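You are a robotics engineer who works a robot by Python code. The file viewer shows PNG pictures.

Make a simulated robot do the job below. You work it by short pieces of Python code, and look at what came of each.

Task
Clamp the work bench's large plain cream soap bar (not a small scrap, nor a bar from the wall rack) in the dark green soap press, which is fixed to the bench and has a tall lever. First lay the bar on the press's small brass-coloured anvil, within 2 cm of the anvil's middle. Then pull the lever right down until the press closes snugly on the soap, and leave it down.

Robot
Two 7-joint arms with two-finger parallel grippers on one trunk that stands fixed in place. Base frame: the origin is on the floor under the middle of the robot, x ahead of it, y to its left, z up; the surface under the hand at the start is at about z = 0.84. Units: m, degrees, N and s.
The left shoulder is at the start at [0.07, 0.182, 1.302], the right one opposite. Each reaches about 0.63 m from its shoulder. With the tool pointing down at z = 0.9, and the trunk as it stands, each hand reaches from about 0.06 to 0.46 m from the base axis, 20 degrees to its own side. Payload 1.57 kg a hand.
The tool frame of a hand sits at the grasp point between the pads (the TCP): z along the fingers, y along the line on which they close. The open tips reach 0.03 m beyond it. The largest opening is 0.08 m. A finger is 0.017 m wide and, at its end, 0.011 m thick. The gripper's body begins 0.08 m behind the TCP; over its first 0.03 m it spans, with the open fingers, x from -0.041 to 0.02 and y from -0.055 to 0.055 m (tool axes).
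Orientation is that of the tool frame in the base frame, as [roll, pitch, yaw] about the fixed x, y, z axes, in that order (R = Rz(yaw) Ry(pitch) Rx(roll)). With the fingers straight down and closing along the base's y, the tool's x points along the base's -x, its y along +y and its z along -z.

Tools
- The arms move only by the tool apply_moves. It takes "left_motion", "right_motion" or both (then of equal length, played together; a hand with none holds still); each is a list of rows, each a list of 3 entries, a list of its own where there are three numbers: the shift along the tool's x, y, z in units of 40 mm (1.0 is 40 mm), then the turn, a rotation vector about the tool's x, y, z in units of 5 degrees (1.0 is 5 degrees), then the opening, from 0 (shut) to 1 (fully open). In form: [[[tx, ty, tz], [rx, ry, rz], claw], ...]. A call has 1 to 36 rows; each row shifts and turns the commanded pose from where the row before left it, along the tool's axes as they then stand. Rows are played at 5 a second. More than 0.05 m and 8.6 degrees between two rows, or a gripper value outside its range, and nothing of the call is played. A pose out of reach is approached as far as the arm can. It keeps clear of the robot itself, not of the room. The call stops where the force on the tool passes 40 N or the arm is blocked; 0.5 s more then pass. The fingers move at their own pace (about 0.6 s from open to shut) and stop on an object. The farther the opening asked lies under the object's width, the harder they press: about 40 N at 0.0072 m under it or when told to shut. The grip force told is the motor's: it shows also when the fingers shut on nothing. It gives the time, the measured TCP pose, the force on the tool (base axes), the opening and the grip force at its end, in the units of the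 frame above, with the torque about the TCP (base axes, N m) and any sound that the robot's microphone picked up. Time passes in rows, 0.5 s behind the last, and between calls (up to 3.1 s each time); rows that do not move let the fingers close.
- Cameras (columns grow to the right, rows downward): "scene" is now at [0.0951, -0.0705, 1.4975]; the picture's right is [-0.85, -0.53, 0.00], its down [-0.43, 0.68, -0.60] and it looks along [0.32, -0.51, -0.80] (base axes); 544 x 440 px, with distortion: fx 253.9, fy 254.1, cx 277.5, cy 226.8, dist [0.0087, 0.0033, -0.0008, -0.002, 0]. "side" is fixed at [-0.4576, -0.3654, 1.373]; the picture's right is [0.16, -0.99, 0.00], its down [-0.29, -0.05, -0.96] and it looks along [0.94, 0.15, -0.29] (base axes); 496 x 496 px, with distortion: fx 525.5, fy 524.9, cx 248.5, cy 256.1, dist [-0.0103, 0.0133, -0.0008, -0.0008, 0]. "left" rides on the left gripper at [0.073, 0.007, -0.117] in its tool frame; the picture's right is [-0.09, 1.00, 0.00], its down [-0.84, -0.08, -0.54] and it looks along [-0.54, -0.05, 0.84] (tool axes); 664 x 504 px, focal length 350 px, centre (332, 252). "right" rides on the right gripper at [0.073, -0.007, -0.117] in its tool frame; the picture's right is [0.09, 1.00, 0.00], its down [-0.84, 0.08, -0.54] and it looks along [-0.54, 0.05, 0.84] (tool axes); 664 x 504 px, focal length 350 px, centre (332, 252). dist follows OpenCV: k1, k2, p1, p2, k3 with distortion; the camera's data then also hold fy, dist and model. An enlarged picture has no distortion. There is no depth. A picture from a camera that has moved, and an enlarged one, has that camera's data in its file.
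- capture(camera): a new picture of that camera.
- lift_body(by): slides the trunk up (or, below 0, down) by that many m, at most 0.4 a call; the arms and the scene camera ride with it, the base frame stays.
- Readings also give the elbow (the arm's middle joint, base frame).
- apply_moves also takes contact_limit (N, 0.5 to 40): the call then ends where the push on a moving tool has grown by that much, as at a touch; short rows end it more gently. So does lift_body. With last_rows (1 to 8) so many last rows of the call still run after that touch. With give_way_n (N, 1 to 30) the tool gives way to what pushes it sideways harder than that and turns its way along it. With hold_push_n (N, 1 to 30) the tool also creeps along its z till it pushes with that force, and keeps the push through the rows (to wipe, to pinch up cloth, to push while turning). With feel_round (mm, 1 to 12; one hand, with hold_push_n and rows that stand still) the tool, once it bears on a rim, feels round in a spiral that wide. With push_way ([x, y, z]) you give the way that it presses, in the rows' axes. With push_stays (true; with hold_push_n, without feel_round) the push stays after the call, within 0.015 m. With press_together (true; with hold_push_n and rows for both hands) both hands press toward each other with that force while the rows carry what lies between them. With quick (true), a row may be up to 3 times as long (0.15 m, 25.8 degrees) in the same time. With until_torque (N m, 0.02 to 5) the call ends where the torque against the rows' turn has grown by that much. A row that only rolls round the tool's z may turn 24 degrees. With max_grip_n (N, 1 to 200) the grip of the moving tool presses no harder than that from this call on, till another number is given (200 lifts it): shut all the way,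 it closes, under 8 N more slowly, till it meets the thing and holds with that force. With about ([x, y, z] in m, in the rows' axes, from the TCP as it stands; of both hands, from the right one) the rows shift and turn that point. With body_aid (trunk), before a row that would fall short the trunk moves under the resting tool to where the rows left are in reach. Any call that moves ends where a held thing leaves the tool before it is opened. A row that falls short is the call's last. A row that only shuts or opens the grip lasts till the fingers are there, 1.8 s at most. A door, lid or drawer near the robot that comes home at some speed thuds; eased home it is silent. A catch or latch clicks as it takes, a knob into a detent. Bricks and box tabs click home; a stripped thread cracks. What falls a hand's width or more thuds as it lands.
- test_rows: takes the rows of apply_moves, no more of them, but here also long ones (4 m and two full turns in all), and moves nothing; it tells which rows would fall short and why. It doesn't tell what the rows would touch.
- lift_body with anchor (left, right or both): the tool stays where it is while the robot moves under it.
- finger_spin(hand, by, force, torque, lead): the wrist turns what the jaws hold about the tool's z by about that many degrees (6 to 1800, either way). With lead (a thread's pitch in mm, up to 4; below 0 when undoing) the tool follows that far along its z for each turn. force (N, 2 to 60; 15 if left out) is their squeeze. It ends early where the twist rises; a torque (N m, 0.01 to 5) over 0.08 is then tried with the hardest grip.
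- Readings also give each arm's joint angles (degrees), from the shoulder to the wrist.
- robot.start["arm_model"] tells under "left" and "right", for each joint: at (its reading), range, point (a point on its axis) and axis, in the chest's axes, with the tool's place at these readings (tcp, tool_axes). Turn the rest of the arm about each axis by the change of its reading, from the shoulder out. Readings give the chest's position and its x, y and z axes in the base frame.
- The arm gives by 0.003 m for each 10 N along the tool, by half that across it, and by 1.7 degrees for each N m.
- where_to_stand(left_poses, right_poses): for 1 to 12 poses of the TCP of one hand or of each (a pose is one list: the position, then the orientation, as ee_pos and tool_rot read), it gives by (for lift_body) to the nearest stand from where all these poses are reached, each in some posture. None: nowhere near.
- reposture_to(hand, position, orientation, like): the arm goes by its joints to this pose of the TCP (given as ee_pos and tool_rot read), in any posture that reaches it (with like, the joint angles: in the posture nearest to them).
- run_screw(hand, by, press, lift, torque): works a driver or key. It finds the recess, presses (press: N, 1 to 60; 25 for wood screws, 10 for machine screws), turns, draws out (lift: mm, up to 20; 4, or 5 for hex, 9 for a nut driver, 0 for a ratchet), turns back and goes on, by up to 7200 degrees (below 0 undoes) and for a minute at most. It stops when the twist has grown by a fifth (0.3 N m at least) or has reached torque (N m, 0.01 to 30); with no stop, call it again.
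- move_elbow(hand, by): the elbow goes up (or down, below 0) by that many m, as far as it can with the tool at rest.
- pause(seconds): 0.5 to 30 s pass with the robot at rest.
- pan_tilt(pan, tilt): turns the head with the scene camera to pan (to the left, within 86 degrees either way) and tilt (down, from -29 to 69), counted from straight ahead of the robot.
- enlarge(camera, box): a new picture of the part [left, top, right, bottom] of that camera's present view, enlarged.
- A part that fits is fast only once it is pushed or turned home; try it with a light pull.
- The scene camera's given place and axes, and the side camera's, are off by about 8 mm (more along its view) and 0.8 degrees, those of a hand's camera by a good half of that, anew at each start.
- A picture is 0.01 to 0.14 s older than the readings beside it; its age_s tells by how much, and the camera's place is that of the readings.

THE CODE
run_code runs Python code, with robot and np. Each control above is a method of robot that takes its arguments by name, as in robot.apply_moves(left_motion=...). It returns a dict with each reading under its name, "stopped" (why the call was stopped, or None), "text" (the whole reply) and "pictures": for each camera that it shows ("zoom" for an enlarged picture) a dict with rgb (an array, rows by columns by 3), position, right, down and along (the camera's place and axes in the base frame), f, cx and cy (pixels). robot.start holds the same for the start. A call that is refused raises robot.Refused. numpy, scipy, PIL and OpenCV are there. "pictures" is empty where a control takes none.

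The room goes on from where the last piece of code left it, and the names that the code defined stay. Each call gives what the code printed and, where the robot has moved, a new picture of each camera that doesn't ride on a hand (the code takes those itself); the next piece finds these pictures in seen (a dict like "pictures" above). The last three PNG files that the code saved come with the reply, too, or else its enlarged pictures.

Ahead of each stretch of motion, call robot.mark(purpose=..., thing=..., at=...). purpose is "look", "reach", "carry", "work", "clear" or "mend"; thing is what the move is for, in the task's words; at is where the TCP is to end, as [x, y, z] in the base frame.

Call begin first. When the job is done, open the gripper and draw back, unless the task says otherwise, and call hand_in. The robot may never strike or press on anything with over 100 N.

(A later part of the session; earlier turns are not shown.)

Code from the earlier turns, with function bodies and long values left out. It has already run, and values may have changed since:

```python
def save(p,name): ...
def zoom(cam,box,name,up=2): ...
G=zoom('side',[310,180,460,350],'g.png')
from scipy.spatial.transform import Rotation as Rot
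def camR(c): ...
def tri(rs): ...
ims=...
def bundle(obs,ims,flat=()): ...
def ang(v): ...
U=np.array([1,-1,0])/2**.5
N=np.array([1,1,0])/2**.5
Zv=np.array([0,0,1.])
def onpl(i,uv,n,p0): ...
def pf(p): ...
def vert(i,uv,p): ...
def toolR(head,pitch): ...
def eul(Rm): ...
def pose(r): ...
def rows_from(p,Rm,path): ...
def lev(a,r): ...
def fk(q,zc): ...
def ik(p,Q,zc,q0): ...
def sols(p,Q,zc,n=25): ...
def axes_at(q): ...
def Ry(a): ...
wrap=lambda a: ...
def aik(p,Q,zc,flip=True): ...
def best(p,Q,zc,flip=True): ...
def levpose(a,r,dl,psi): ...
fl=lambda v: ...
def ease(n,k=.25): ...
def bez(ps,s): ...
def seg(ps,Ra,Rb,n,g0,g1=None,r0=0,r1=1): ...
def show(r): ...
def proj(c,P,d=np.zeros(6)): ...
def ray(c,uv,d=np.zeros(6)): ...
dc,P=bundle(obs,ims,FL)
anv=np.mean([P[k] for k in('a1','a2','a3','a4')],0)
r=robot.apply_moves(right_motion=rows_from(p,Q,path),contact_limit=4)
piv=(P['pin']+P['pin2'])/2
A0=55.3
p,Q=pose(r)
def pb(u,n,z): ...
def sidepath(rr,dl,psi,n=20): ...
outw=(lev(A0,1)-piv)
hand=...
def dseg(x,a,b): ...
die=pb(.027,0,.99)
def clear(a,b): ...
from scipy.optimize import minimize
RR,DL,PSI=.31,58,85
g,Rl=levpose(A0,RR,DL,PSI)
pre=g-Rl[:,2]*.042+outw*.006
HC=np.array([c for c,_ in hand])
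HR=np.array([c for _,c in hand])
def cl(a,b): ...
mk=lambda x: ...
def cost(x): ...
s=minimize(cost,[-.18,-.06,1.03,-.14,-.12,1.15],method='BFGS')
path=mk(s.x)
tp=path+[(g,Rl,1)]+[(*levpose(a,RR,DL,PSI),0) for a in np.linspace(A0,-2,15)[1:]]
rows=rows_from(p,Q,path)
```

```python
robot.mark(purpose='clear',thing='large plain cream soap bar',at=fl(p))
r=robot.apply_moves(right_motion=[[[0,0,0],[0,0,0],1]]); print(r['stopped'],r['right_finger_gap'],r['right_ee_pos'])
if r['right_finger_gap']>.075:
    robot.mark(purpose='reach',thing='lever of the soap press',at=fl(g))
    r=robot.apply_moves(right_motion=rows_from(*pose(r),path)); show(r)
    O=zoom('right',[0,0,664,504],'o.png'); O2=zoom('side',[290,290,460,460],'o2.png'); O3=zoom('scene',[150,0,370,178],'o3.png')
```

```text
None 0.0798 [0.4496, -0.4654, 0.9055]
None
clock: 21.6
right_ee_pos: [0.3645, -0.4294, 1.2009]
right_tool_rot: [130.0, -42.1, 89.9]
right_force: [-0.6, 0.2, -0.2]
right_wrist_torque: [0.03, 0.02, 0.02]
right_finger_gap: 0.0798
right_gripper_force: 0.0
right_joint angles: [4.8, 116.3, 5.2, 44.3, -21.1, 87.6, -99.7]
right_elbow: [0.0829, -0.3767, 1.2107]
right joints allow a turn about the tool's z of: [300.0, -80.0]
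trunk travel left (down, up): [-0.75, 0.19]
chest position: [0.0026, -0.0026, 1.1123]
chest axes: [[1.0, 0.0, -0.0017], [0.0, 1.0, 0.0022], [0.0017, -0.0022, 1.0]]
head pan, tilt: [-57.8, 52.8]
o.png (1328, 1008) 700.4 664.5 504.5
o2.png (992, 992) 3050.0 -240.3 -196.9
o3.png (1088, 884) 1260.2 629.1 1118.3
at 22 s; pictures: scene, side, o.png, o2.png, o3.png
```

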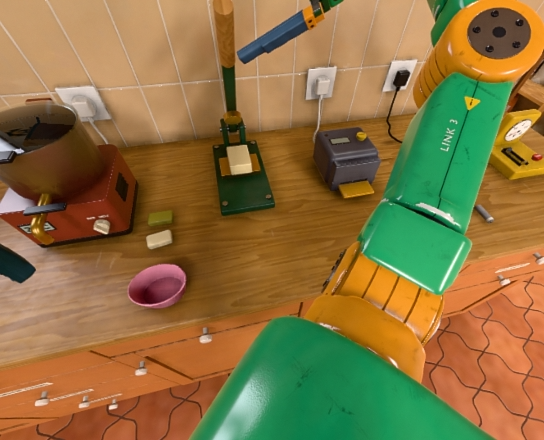

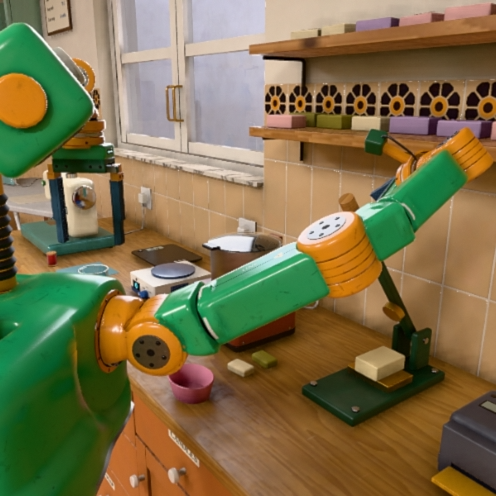

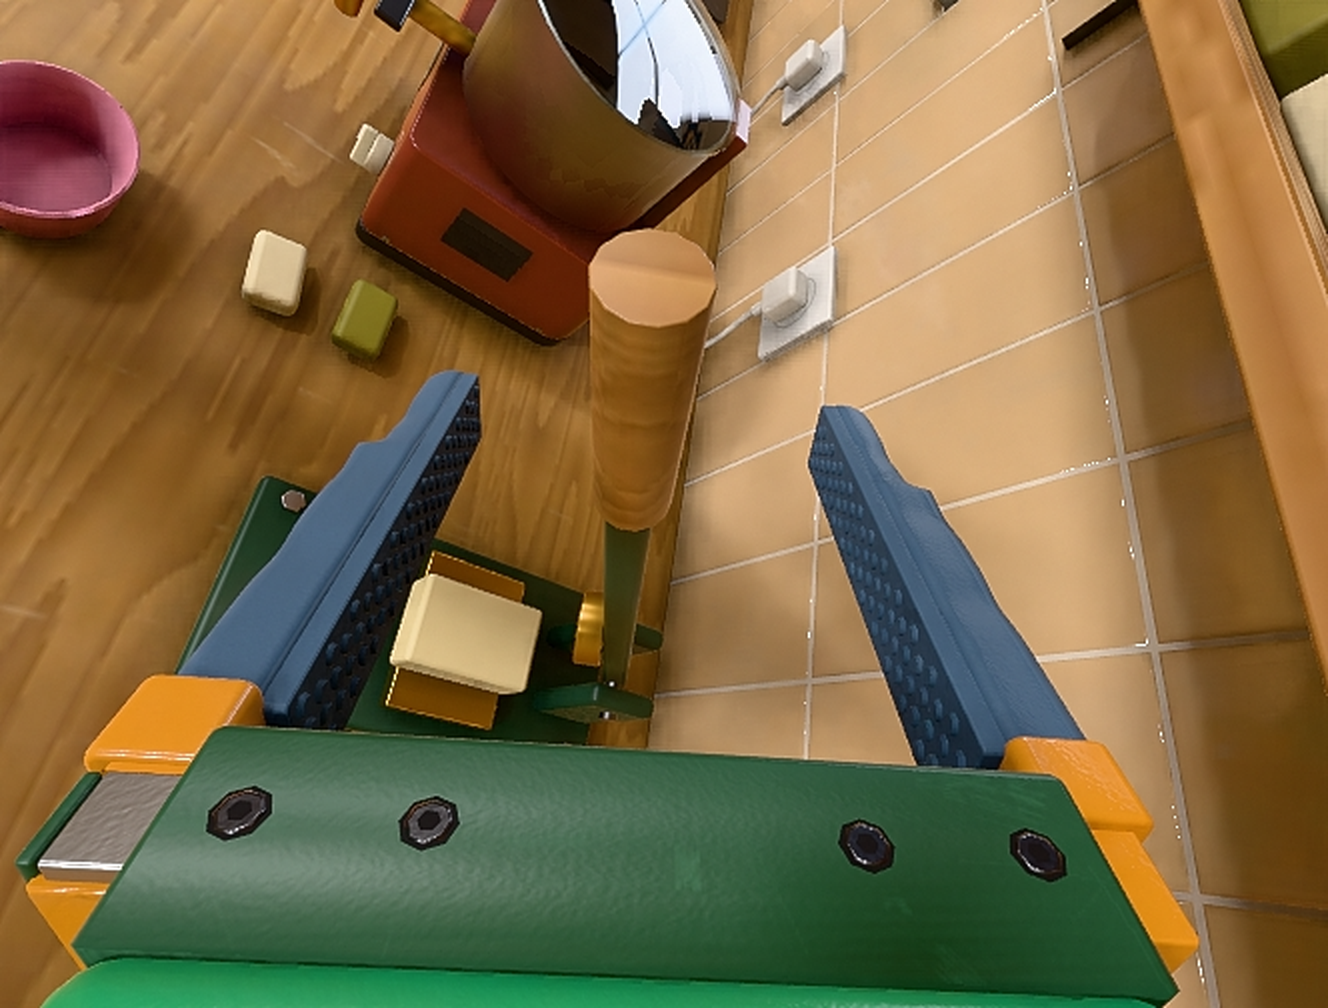

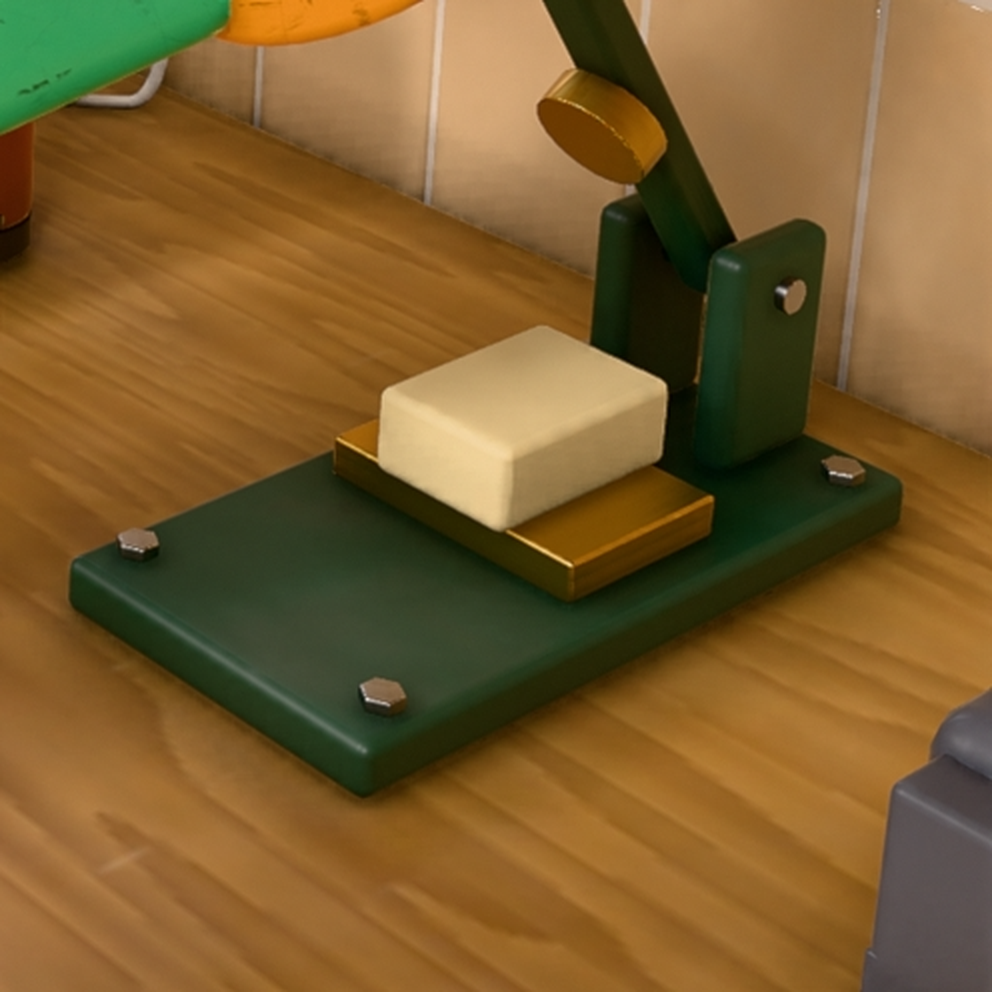

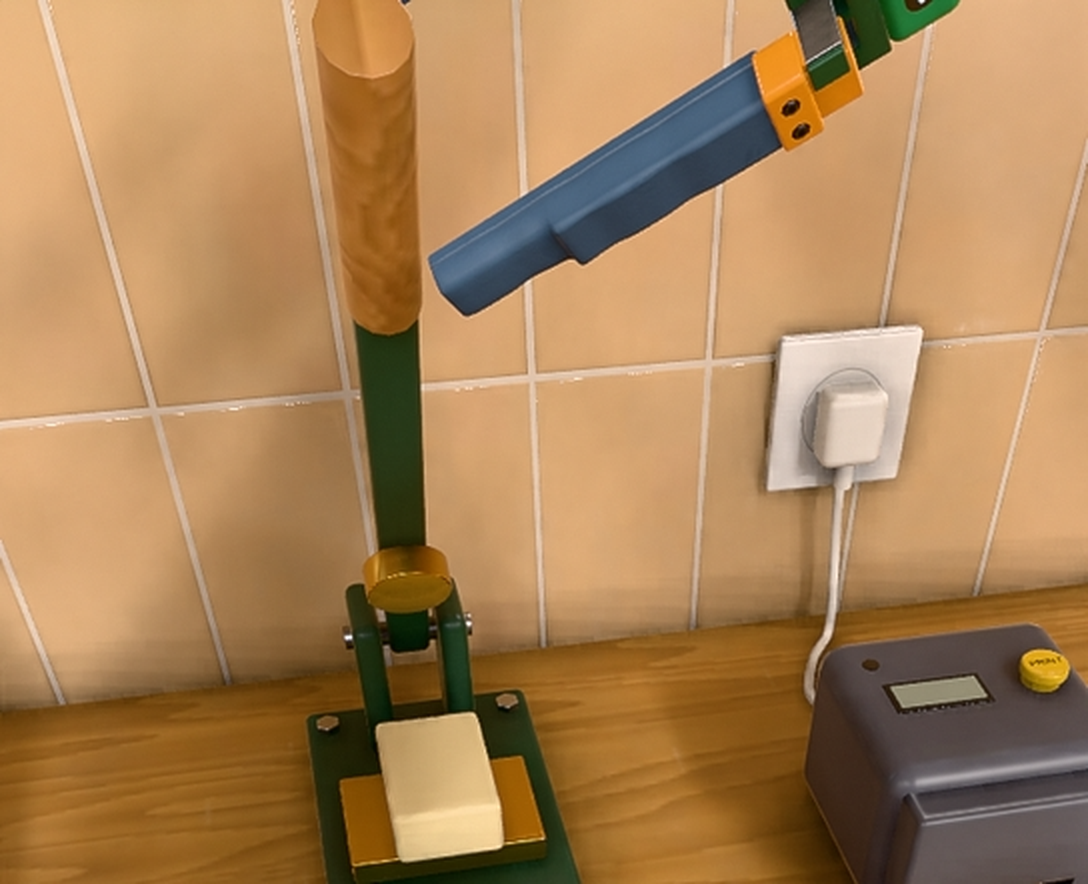

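```python
ims['O']=(O,'right'); ims['O2']=(O2,'side'); ims['O3']=(O3,'scene')
tip=tri([ray(G,(268,107),dc['side']),ray(O,(652,277),dc['right']),ray(O3,(363,28),dc['scene'])]); print('tip',pf(tip),'model',pf(lev(A0,.3606)),proj(O,lev(A0,.3606),dc['right']),proj(O,piv,dc['right']))
cs=[tri([ray(O2,a,dc['side']),ray(O3,b,dc['scene'])]) for a,b in[((511,455),(503,812)),((379,392),(391,822)),((543,322),(374,722)),((670,383),(476,711))]]
print('bar centre',pf(np.mean(cs,0)))
if np.linalg.norm(tip-lev(A0,.3606))<.005:
    p,Q=pose(r)
    path=seg([p,g],Q,Rl,4,1,.7)+[(g,Rl,0)]
    r=robot.apply_moves(right_motion=rows_from(p,Q,path),max_grip_n=30); show(r)
    O4=zoom('right',[0,0,664,504],'o4.png',1)
    p,Q=pose(r)
    def arc(p,Q,da):
        T=Rot.from_rotvec(-N*da,degrees=True).as_matrix(); return piv+T@(p-piv),T@Q
    print(pf(arc(p,Q,55)[0]))
    print(robot.test_rows(right_motion=rows_from(p,Q,[(*arc(p,Q,57*s),0) for s in ease(22)]))['text'])
```

```text
tip [-0.1175 -0.0019  1.2174] model [-0.1153 -0.0005  1.2177] [663.6573 277.8024] [618.1466 669.8621]
bar centre [-0.0023 -0.0014  0.9033]
None
clock: 24.3
right_ee_pos: [0.3975, -0.4111, 1.1755]
right_tool_rot: [130.1, -42.2, 89.5]
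right_force: [-0.3, 2.3, -0.4]
right_wrist_torque: [0.05, 0.0, 0.08]
right_finger_gap: 0.0263
right_gripper_force: 28.0
right_joint angles: [3.5, 113.7, 4.6, 55.1, -22.2, 76.1, -98.1]
right_elbow: [0.084, -0.3827, 1.2013]
right joints allow a turn about the tool's z of: [300.0, -80.0]
trunk travel left (down, up): [-0.75, 0.19]
chest position: [0.0026, -0.0022, 1.1122]
chest axes: [[1.0, 0.0001, -0.0017], [-0.0001, 1.0, 0.0019], [0.0017, -0.0019, 1.0]]
head pan, tilt: [-57.8, 52.8]
o4.png (664, 504) 350.2 332.0 252.0
[-0.2207  0.0001  0.921 ]
every row is in reach
at 24 s; pictures: scene, side, o4.png
```

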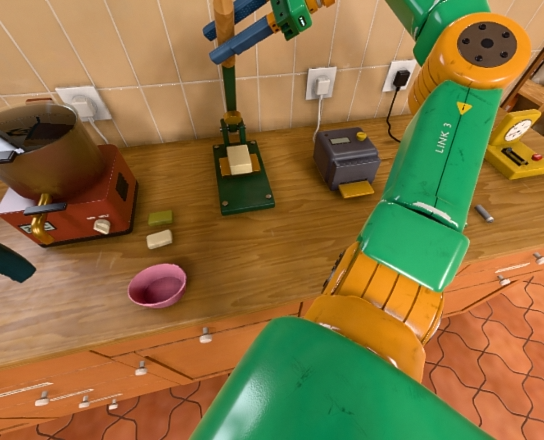

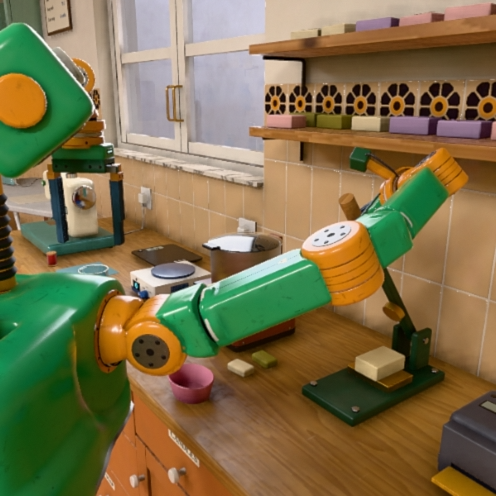

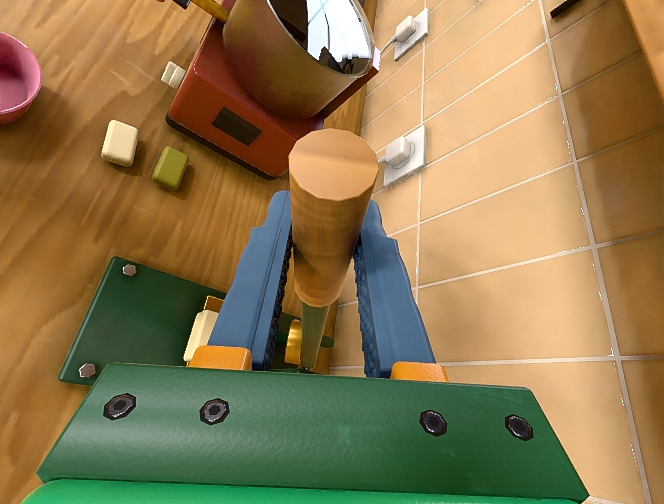

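```python
pL,QL=pose(r)
robot.mark(purpose='work',thing='lever of the soap press',at=fl(arc(pL,QL,55)[0]))
r=robot.apply_moves(right_motion=rows_from(pL,QL,[(*arc(pL,QL,49*s),0) for s in ease(22)])); show(r)
def levang(r):
    q=pf(pose(r)[0])-pf(piv); return np.degrees(np.arctan2(q[2],-q[0])),np.hypot(q[0],q[2]),q[1]
print(levang(r))
V=zoom('side',[270,290,460,480],'v.png'); V2=zoom('right',[0,0,664,504],'v2.png',1)
```

```text
None
clock: 30.0
right_ee_pos: [0.3047, -0.3201, 0.9534]
right_tool_rot: [97.2, -2.4, 103.0]
right_force: [0.9, 0.3, 0.7]
right_wrist_torque: [-0.19, -0.24, -0.08]
right_finger_gap: 0.0257
right_gripper_force: 27.8
right_joint angles: [-15.5, -0.8, 70.8, 127.0, -87.3, 80.8, -145.6]
right_elbow: [0.0185, -0.1996, 0.8995]
right joints allow a turn about the tool's z of: [320.0, -20.0]
trunk travel left (down, up): [-0.75, 0.19]
chest position: [0.0004, -0.0025, 1.1113]
chest axes: [[1.0, 0.0001, -0.0015], [-0.0001, 1.0, 0.0014], [0.0015, -0.0014, 1.0]]
head pan, tilt: [-57.8, 52.8]
(np.float64(5.955758086481692), np.float64(0.31001297992172283), np.float64(-0.0007489958847811827))
v.png (992, 992) 2728.4 -110.9 -176.1
v2.png (664, 504) 350.2 332.0 252.0
at 30 s; pictures: scene, side, v.png, v2.png
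```

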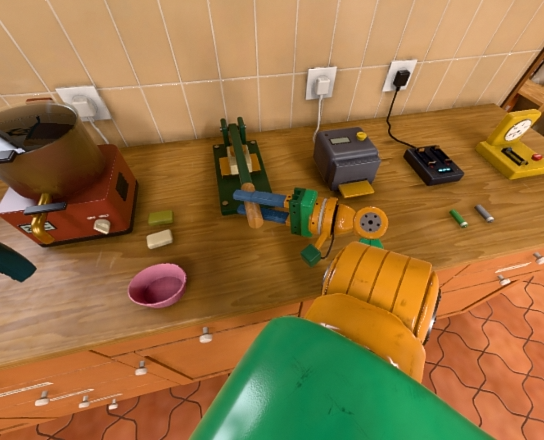

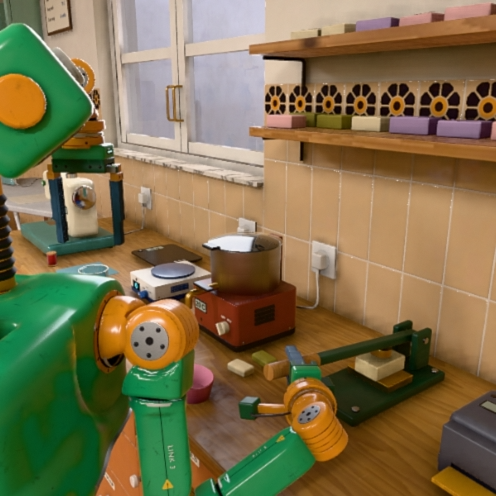

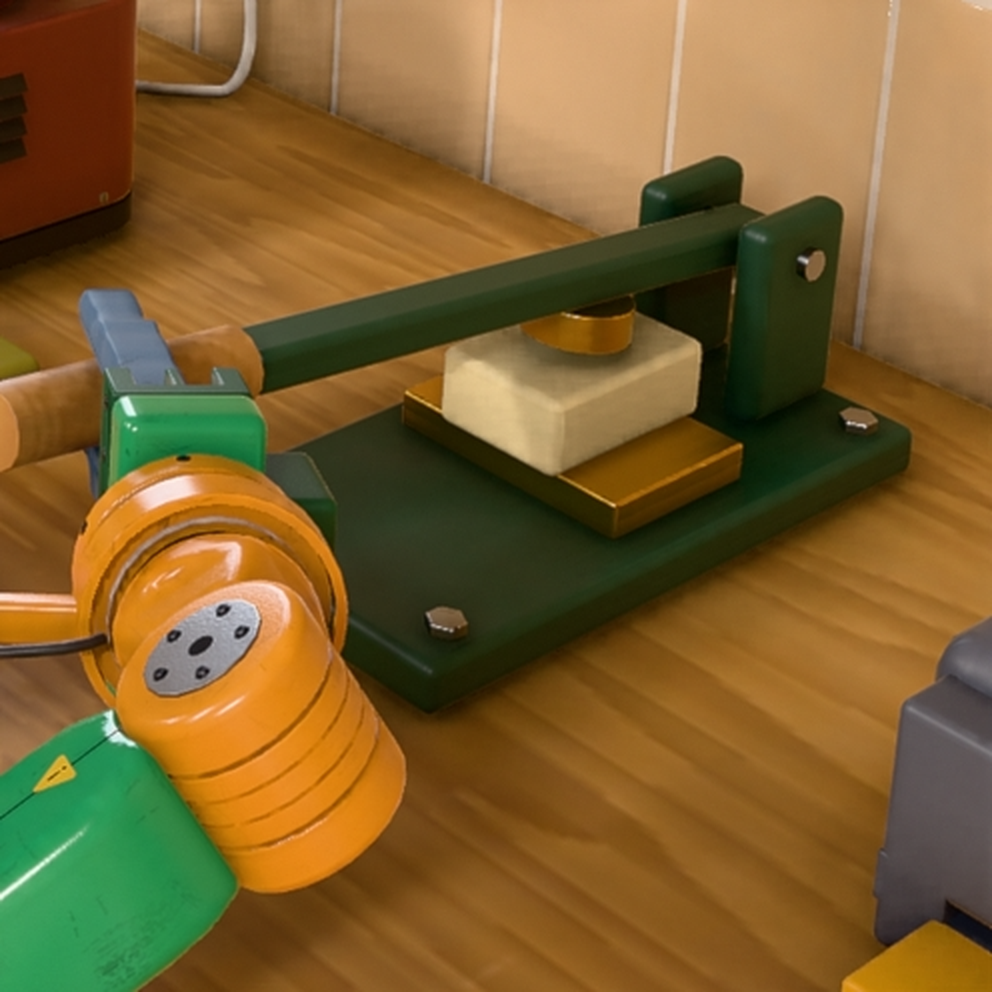

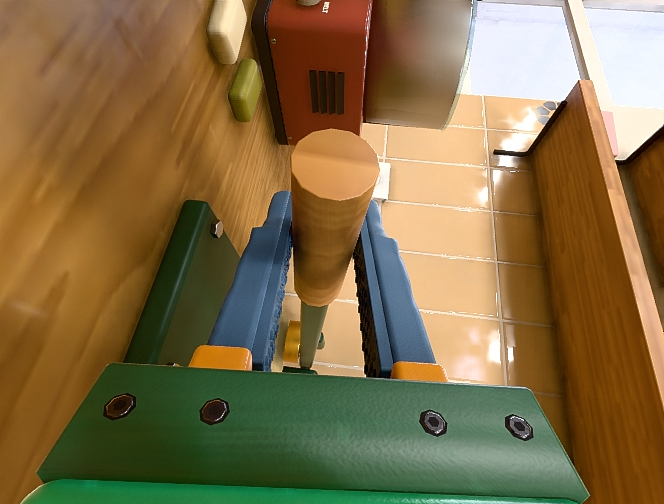

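```python
p,Q=pose(r); a0=levang(r)[0]
angs=[5.1,4.2,3.3,2.7]+list(np.arange(2.4,-2.01,-.2))
rows=rows_from(p,Q,[(*arc(p,Q,a0-a),0) for a in angs])
t=robot.test_rows(right_motion=rows)['text']; print(t)
if 'every row' in t:
    r=robot.apply_moves(right_motion=rows,contact_limit=9); show(r); print(levang(r))
    V=zoom('side',[340,310,440,410],'v.png'); V2=zoom('right',[262,300,362,376],'v2.png',1)
```

```text
every row is in reach
stopped in row 5 (right hand): the force on the tool changed by as much as was asked; the commanded pose now lies on the row's line, as far along as the tool got
clock: 31.4
right_ee_pos: [0.3047, -0.3187, 0.9413]
right_tool_rot: [96.3, -0.6, 103.1]
right_force: [-0.4, 0.3, 4.2]
right_wrist_torque: [-0.01, 0.14, 0.03]
right_finger_gap: 0.0257
right_gripper_force: 27.8
right_joint angles: [-15.3, -2.8, 70.2, 124.1, -86.7, 80.4, -152.3]
right_elbow: [0.0175, -0.1946, 0.8974]
right joints allow a turn about the tool's z of: [360.0, -10.0]
trunk travel left (down, up): [-0.749, 0.191]
chest position: [0.0011, 0.0004, 1.1118]
chest axes: [[1.0, -0.0001, -0.0008], [0.0001, 1.0, 0.0008], [0.0008, -0.0008, 1.0]]
head pan, tilt: [-57.8, 52.8]
stopped in row 5 (right hand): the force on the tool changed by as much as was asked; the commanded pose now lies on the row's line, as far along as the tool got
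(np.float64(3.7117410838591085), np.float64(0.30997979806337633), np.float64(0.0002409536088799925))
v.png (992, 992) 5182.8 -902.9 -532.5
v2.png (664, 504) 2322.6 464.6 -318.3
at 31 s; pictures: scene, side, v.png, v2.png
```

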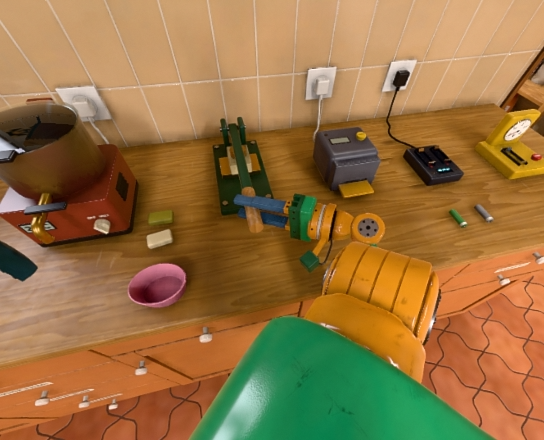

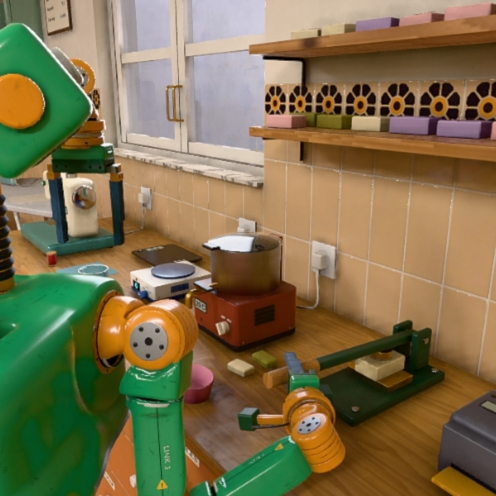

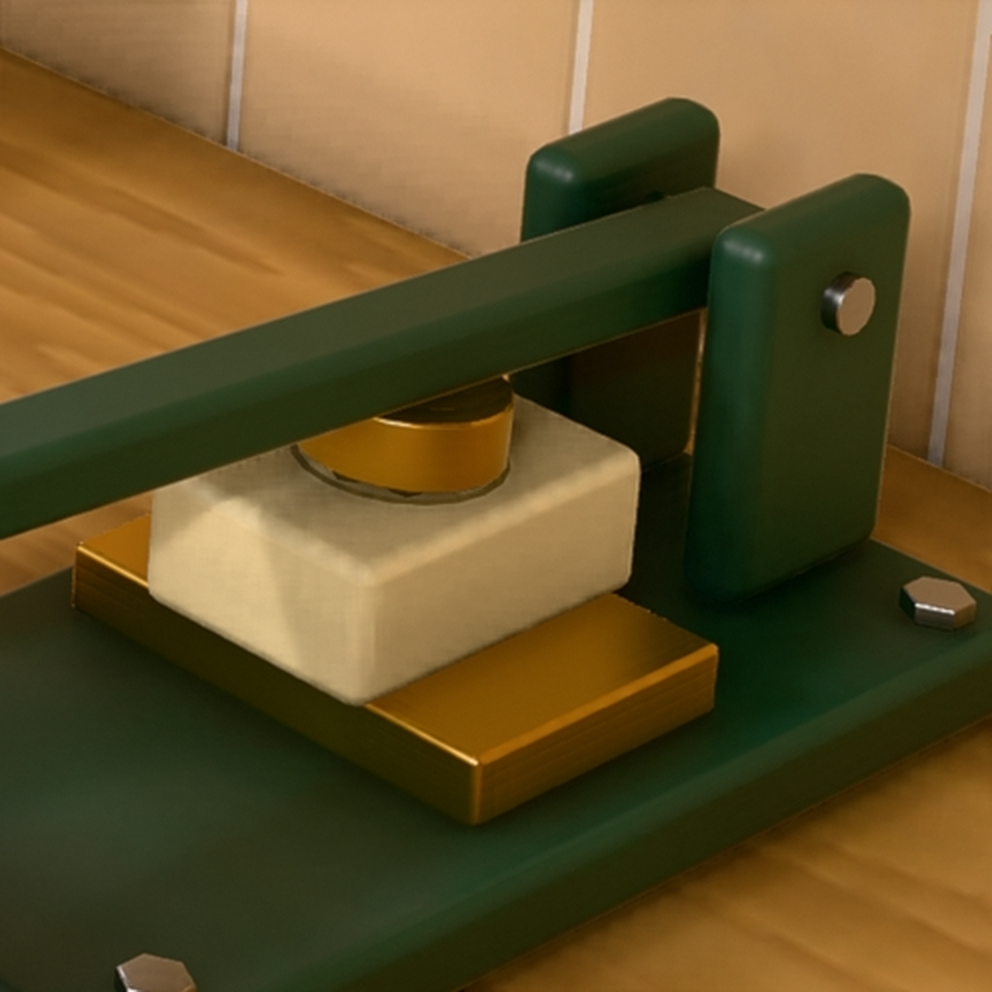

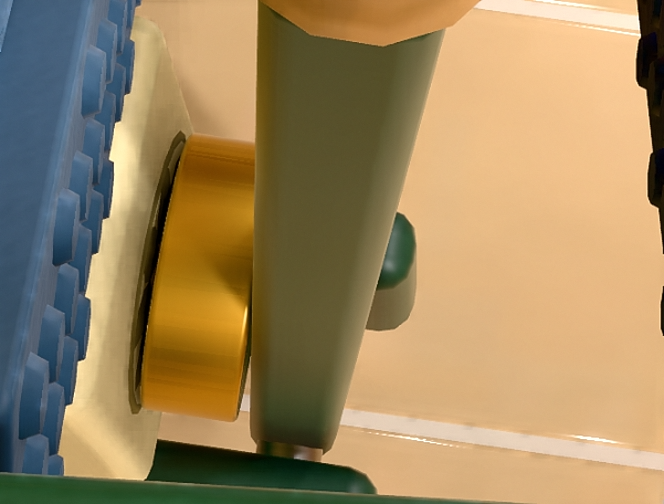

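```python
p,Q=pose(r)
rows=rows_from(p,Q,[(*arc(p,Q,.09*k),0) for k in range(1,25)])
r=robot.apply_moves(right_motion=rows,contact_limit=10); show(r); print(levang(r))
V=zoom('side',[340,310,440,410],'v.png'); V2=zoom('right',[262,300,362,376],'v2.png',1)
```

```text
stopped in row 7 (right hand): the force on the tool changed by as much as was asked; the commanded pose now lies on the row's line, as far along as the tool got
clock: 33.3
right_ee_pos: [0.305, -0.3188, 0.9412]
right_tool_rot: [96.0, -0.4, 103.0]
right_force: [1.0, -1.5, 5.0]
right_wrist_torque: [0.25, 0.19, 0.01]
right_finger_gap: 0.0257
right_gripper_force: 27.7
right_joint angles: [-15.4, -3.2, 70.2, 124.3, -86.6, 80.3, -153.0]
right_elbow: [0.0198, -0.1889, 0.895]
right joints allow a turn about the tool's z of: [330.0, -10.0]
trunk travel left (down, up): [-0.749, 0.191]
chest position: [0.0016, -0.0012, 1.1125]
chest axes: [[1.0, -0.0001, -0.001], [0.0001, 1.0, 0.0016], [0.001, -0.0016, 1.0]]
head pan, tilt: [-57.8, 52.8]
stopped in row 7 (right hand): the force on the tool changed by as much as was asked; the commanded pose now lies on the row's line, as far along as the tool got
(np.float64(3.6966665307040474), np.float64(0.309691085687993), np.float64(0.0003823749651172841))
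v.png (992, 992) 5182.8 -902.9 -532.5
v2.png (664, 504) 2322.6 464.6 -318.3
at 33 s; pictures: scene, side, v.png, v2.png
```

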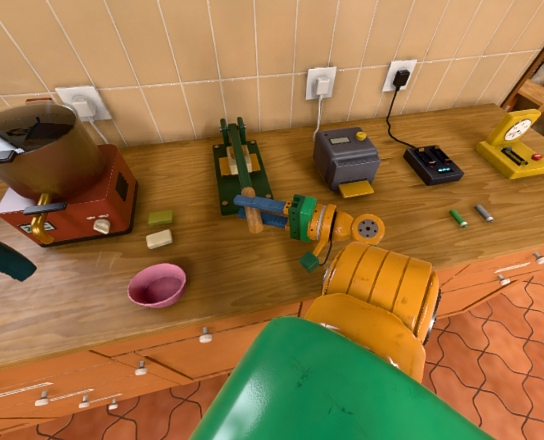

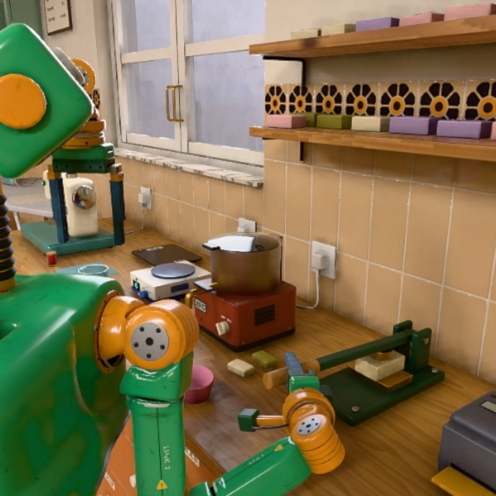

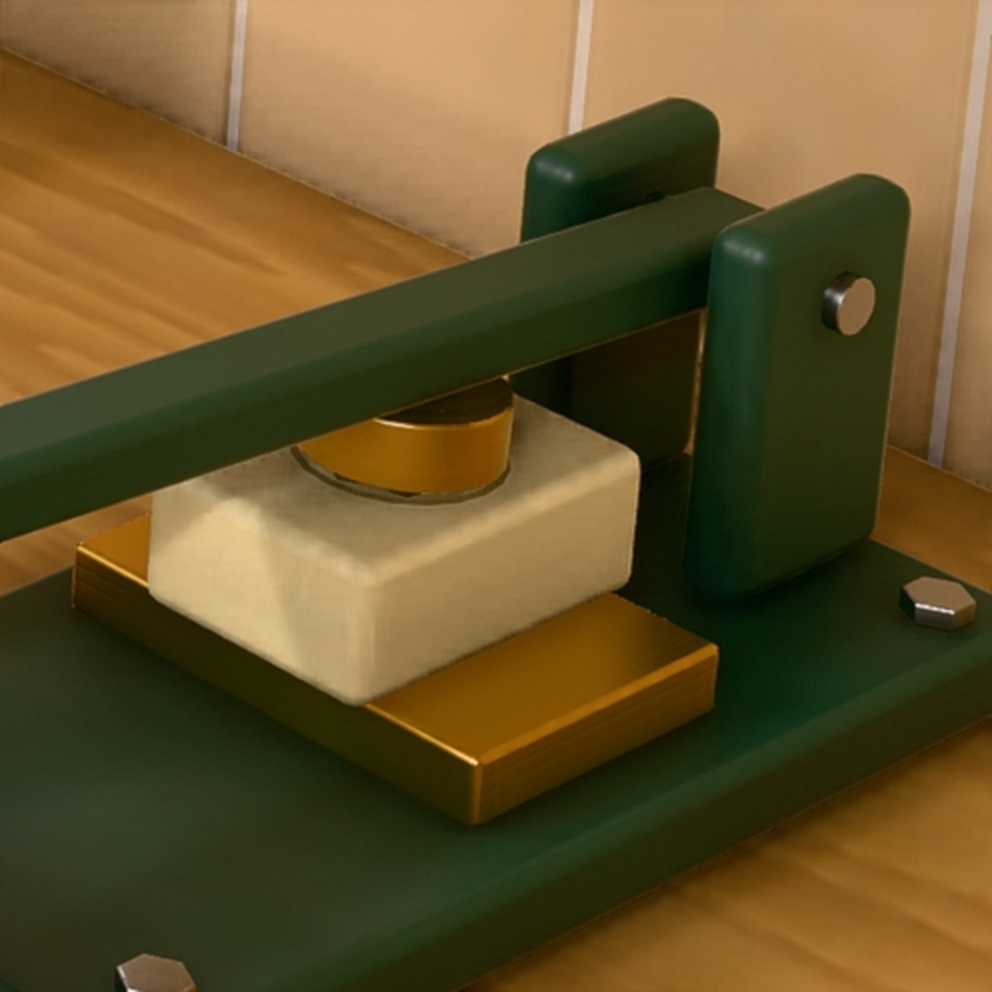

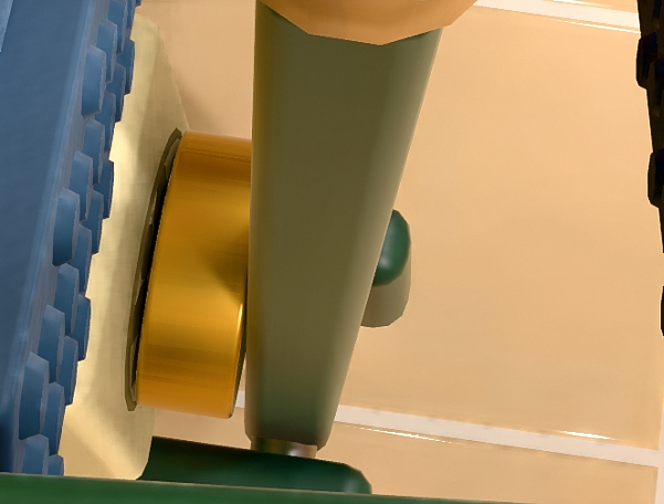

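```python
p,Q=pose(r)
end=p-N*.1-U*.03+Zv*.025
path=[(p,Q,.9)]+seg([p,p-N*.06-U*.022+Zv*.004,end],Q,Q,8,.9,1)
rows=rows_from(p,Q,path); t=robot.test_rows(right_motion=rows)['text']; print(t)
if 'every row' in t:
    robot.mark(purpose='clear',thing='lever of the soap press',at=fl(end))
    r=robot.apply_moves(right_motion=rows); show(r)
    W=zoom('side',[340,310,440,410],'w.png'); W2=zoom('right',[0,0,664,504],'w2.png',1); W3=zoom('scene',[170,105,330,235],'w3.png',1)
```

```text
every row is in reach
None
clock: 37.0
right_ee_pos: [0.2121, -0.3667, 0.9669]
right_tool_rot: [95.4, 0.3, 103.0]
right_force: [-0.4, 1.5, -0.2]
right_wrist_torque: [0.0, 0.02, 0.0]
right_finger_gap: 0.0781
right_gripper_force: 0.0
right_joint angles: [-27.4, 5.3, 89.3, 113.0, -65.0, 90.8, -155.9]
right_elbow: [-0.0277, -0.2227, 0.9194]
right joints allow a turn about the tool's z of: [350.0, -20.0]
trunk travel left (down, up): [-0.749, 0.191]
chest position: [0.0011, -0.0012, 1.1125]
chest axes: [[1.0, 0.0, -0.0006], [0.0, 1.0, 0.0016], [0.0006, -0.0016, 1.0]]
head pan, tilt: [-57.8, 52.8]
w.png (992, 992) 5182.8 -902.9 -532.5
w2.png (664, 504) 350.2 332.0 252.0
w3.png (544, 442) 865.2 364.8 413.4
at 37 s; pictures: scene, side, w.png, w2.png, w3.png
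```

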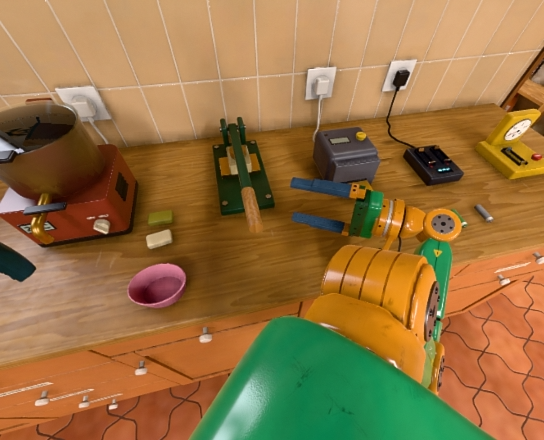

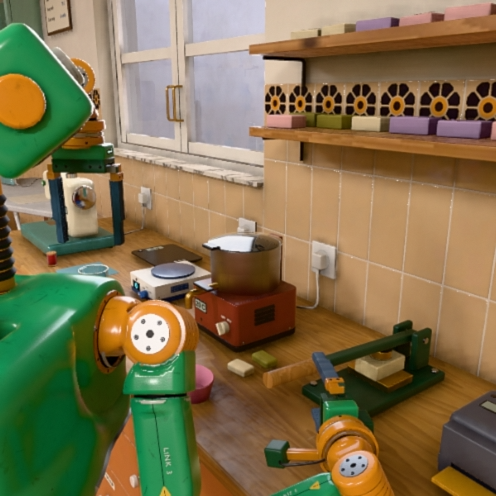

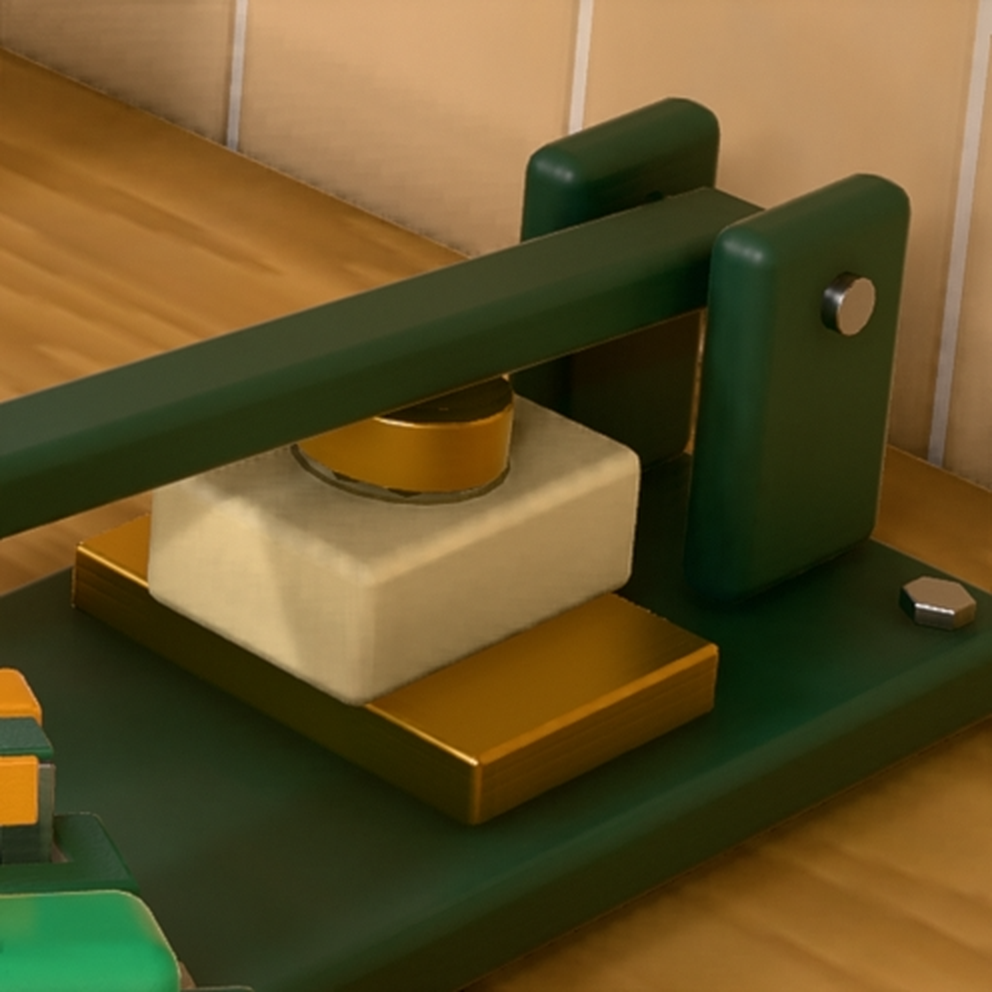

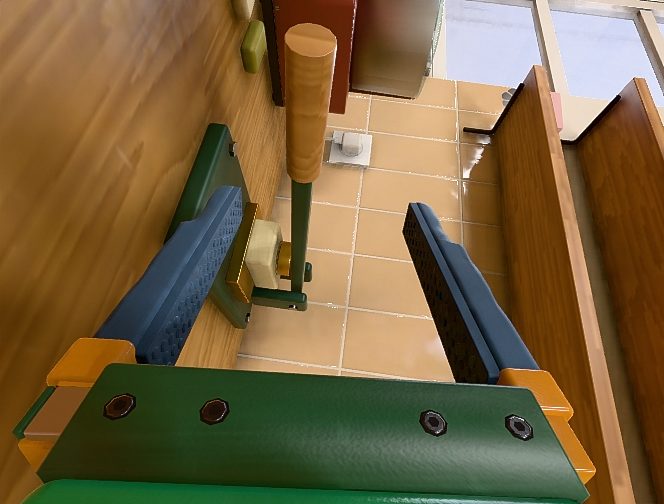

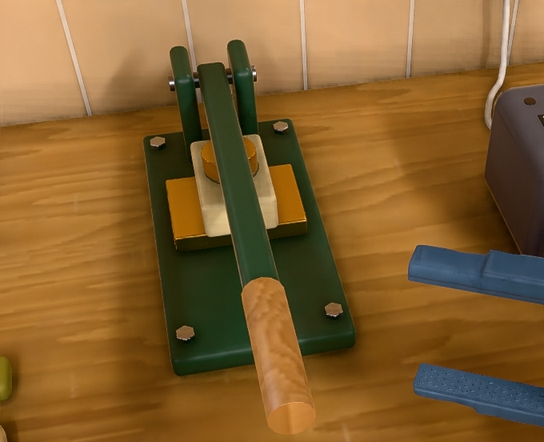

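Request:
hand_in()

```text
Handed in.
```

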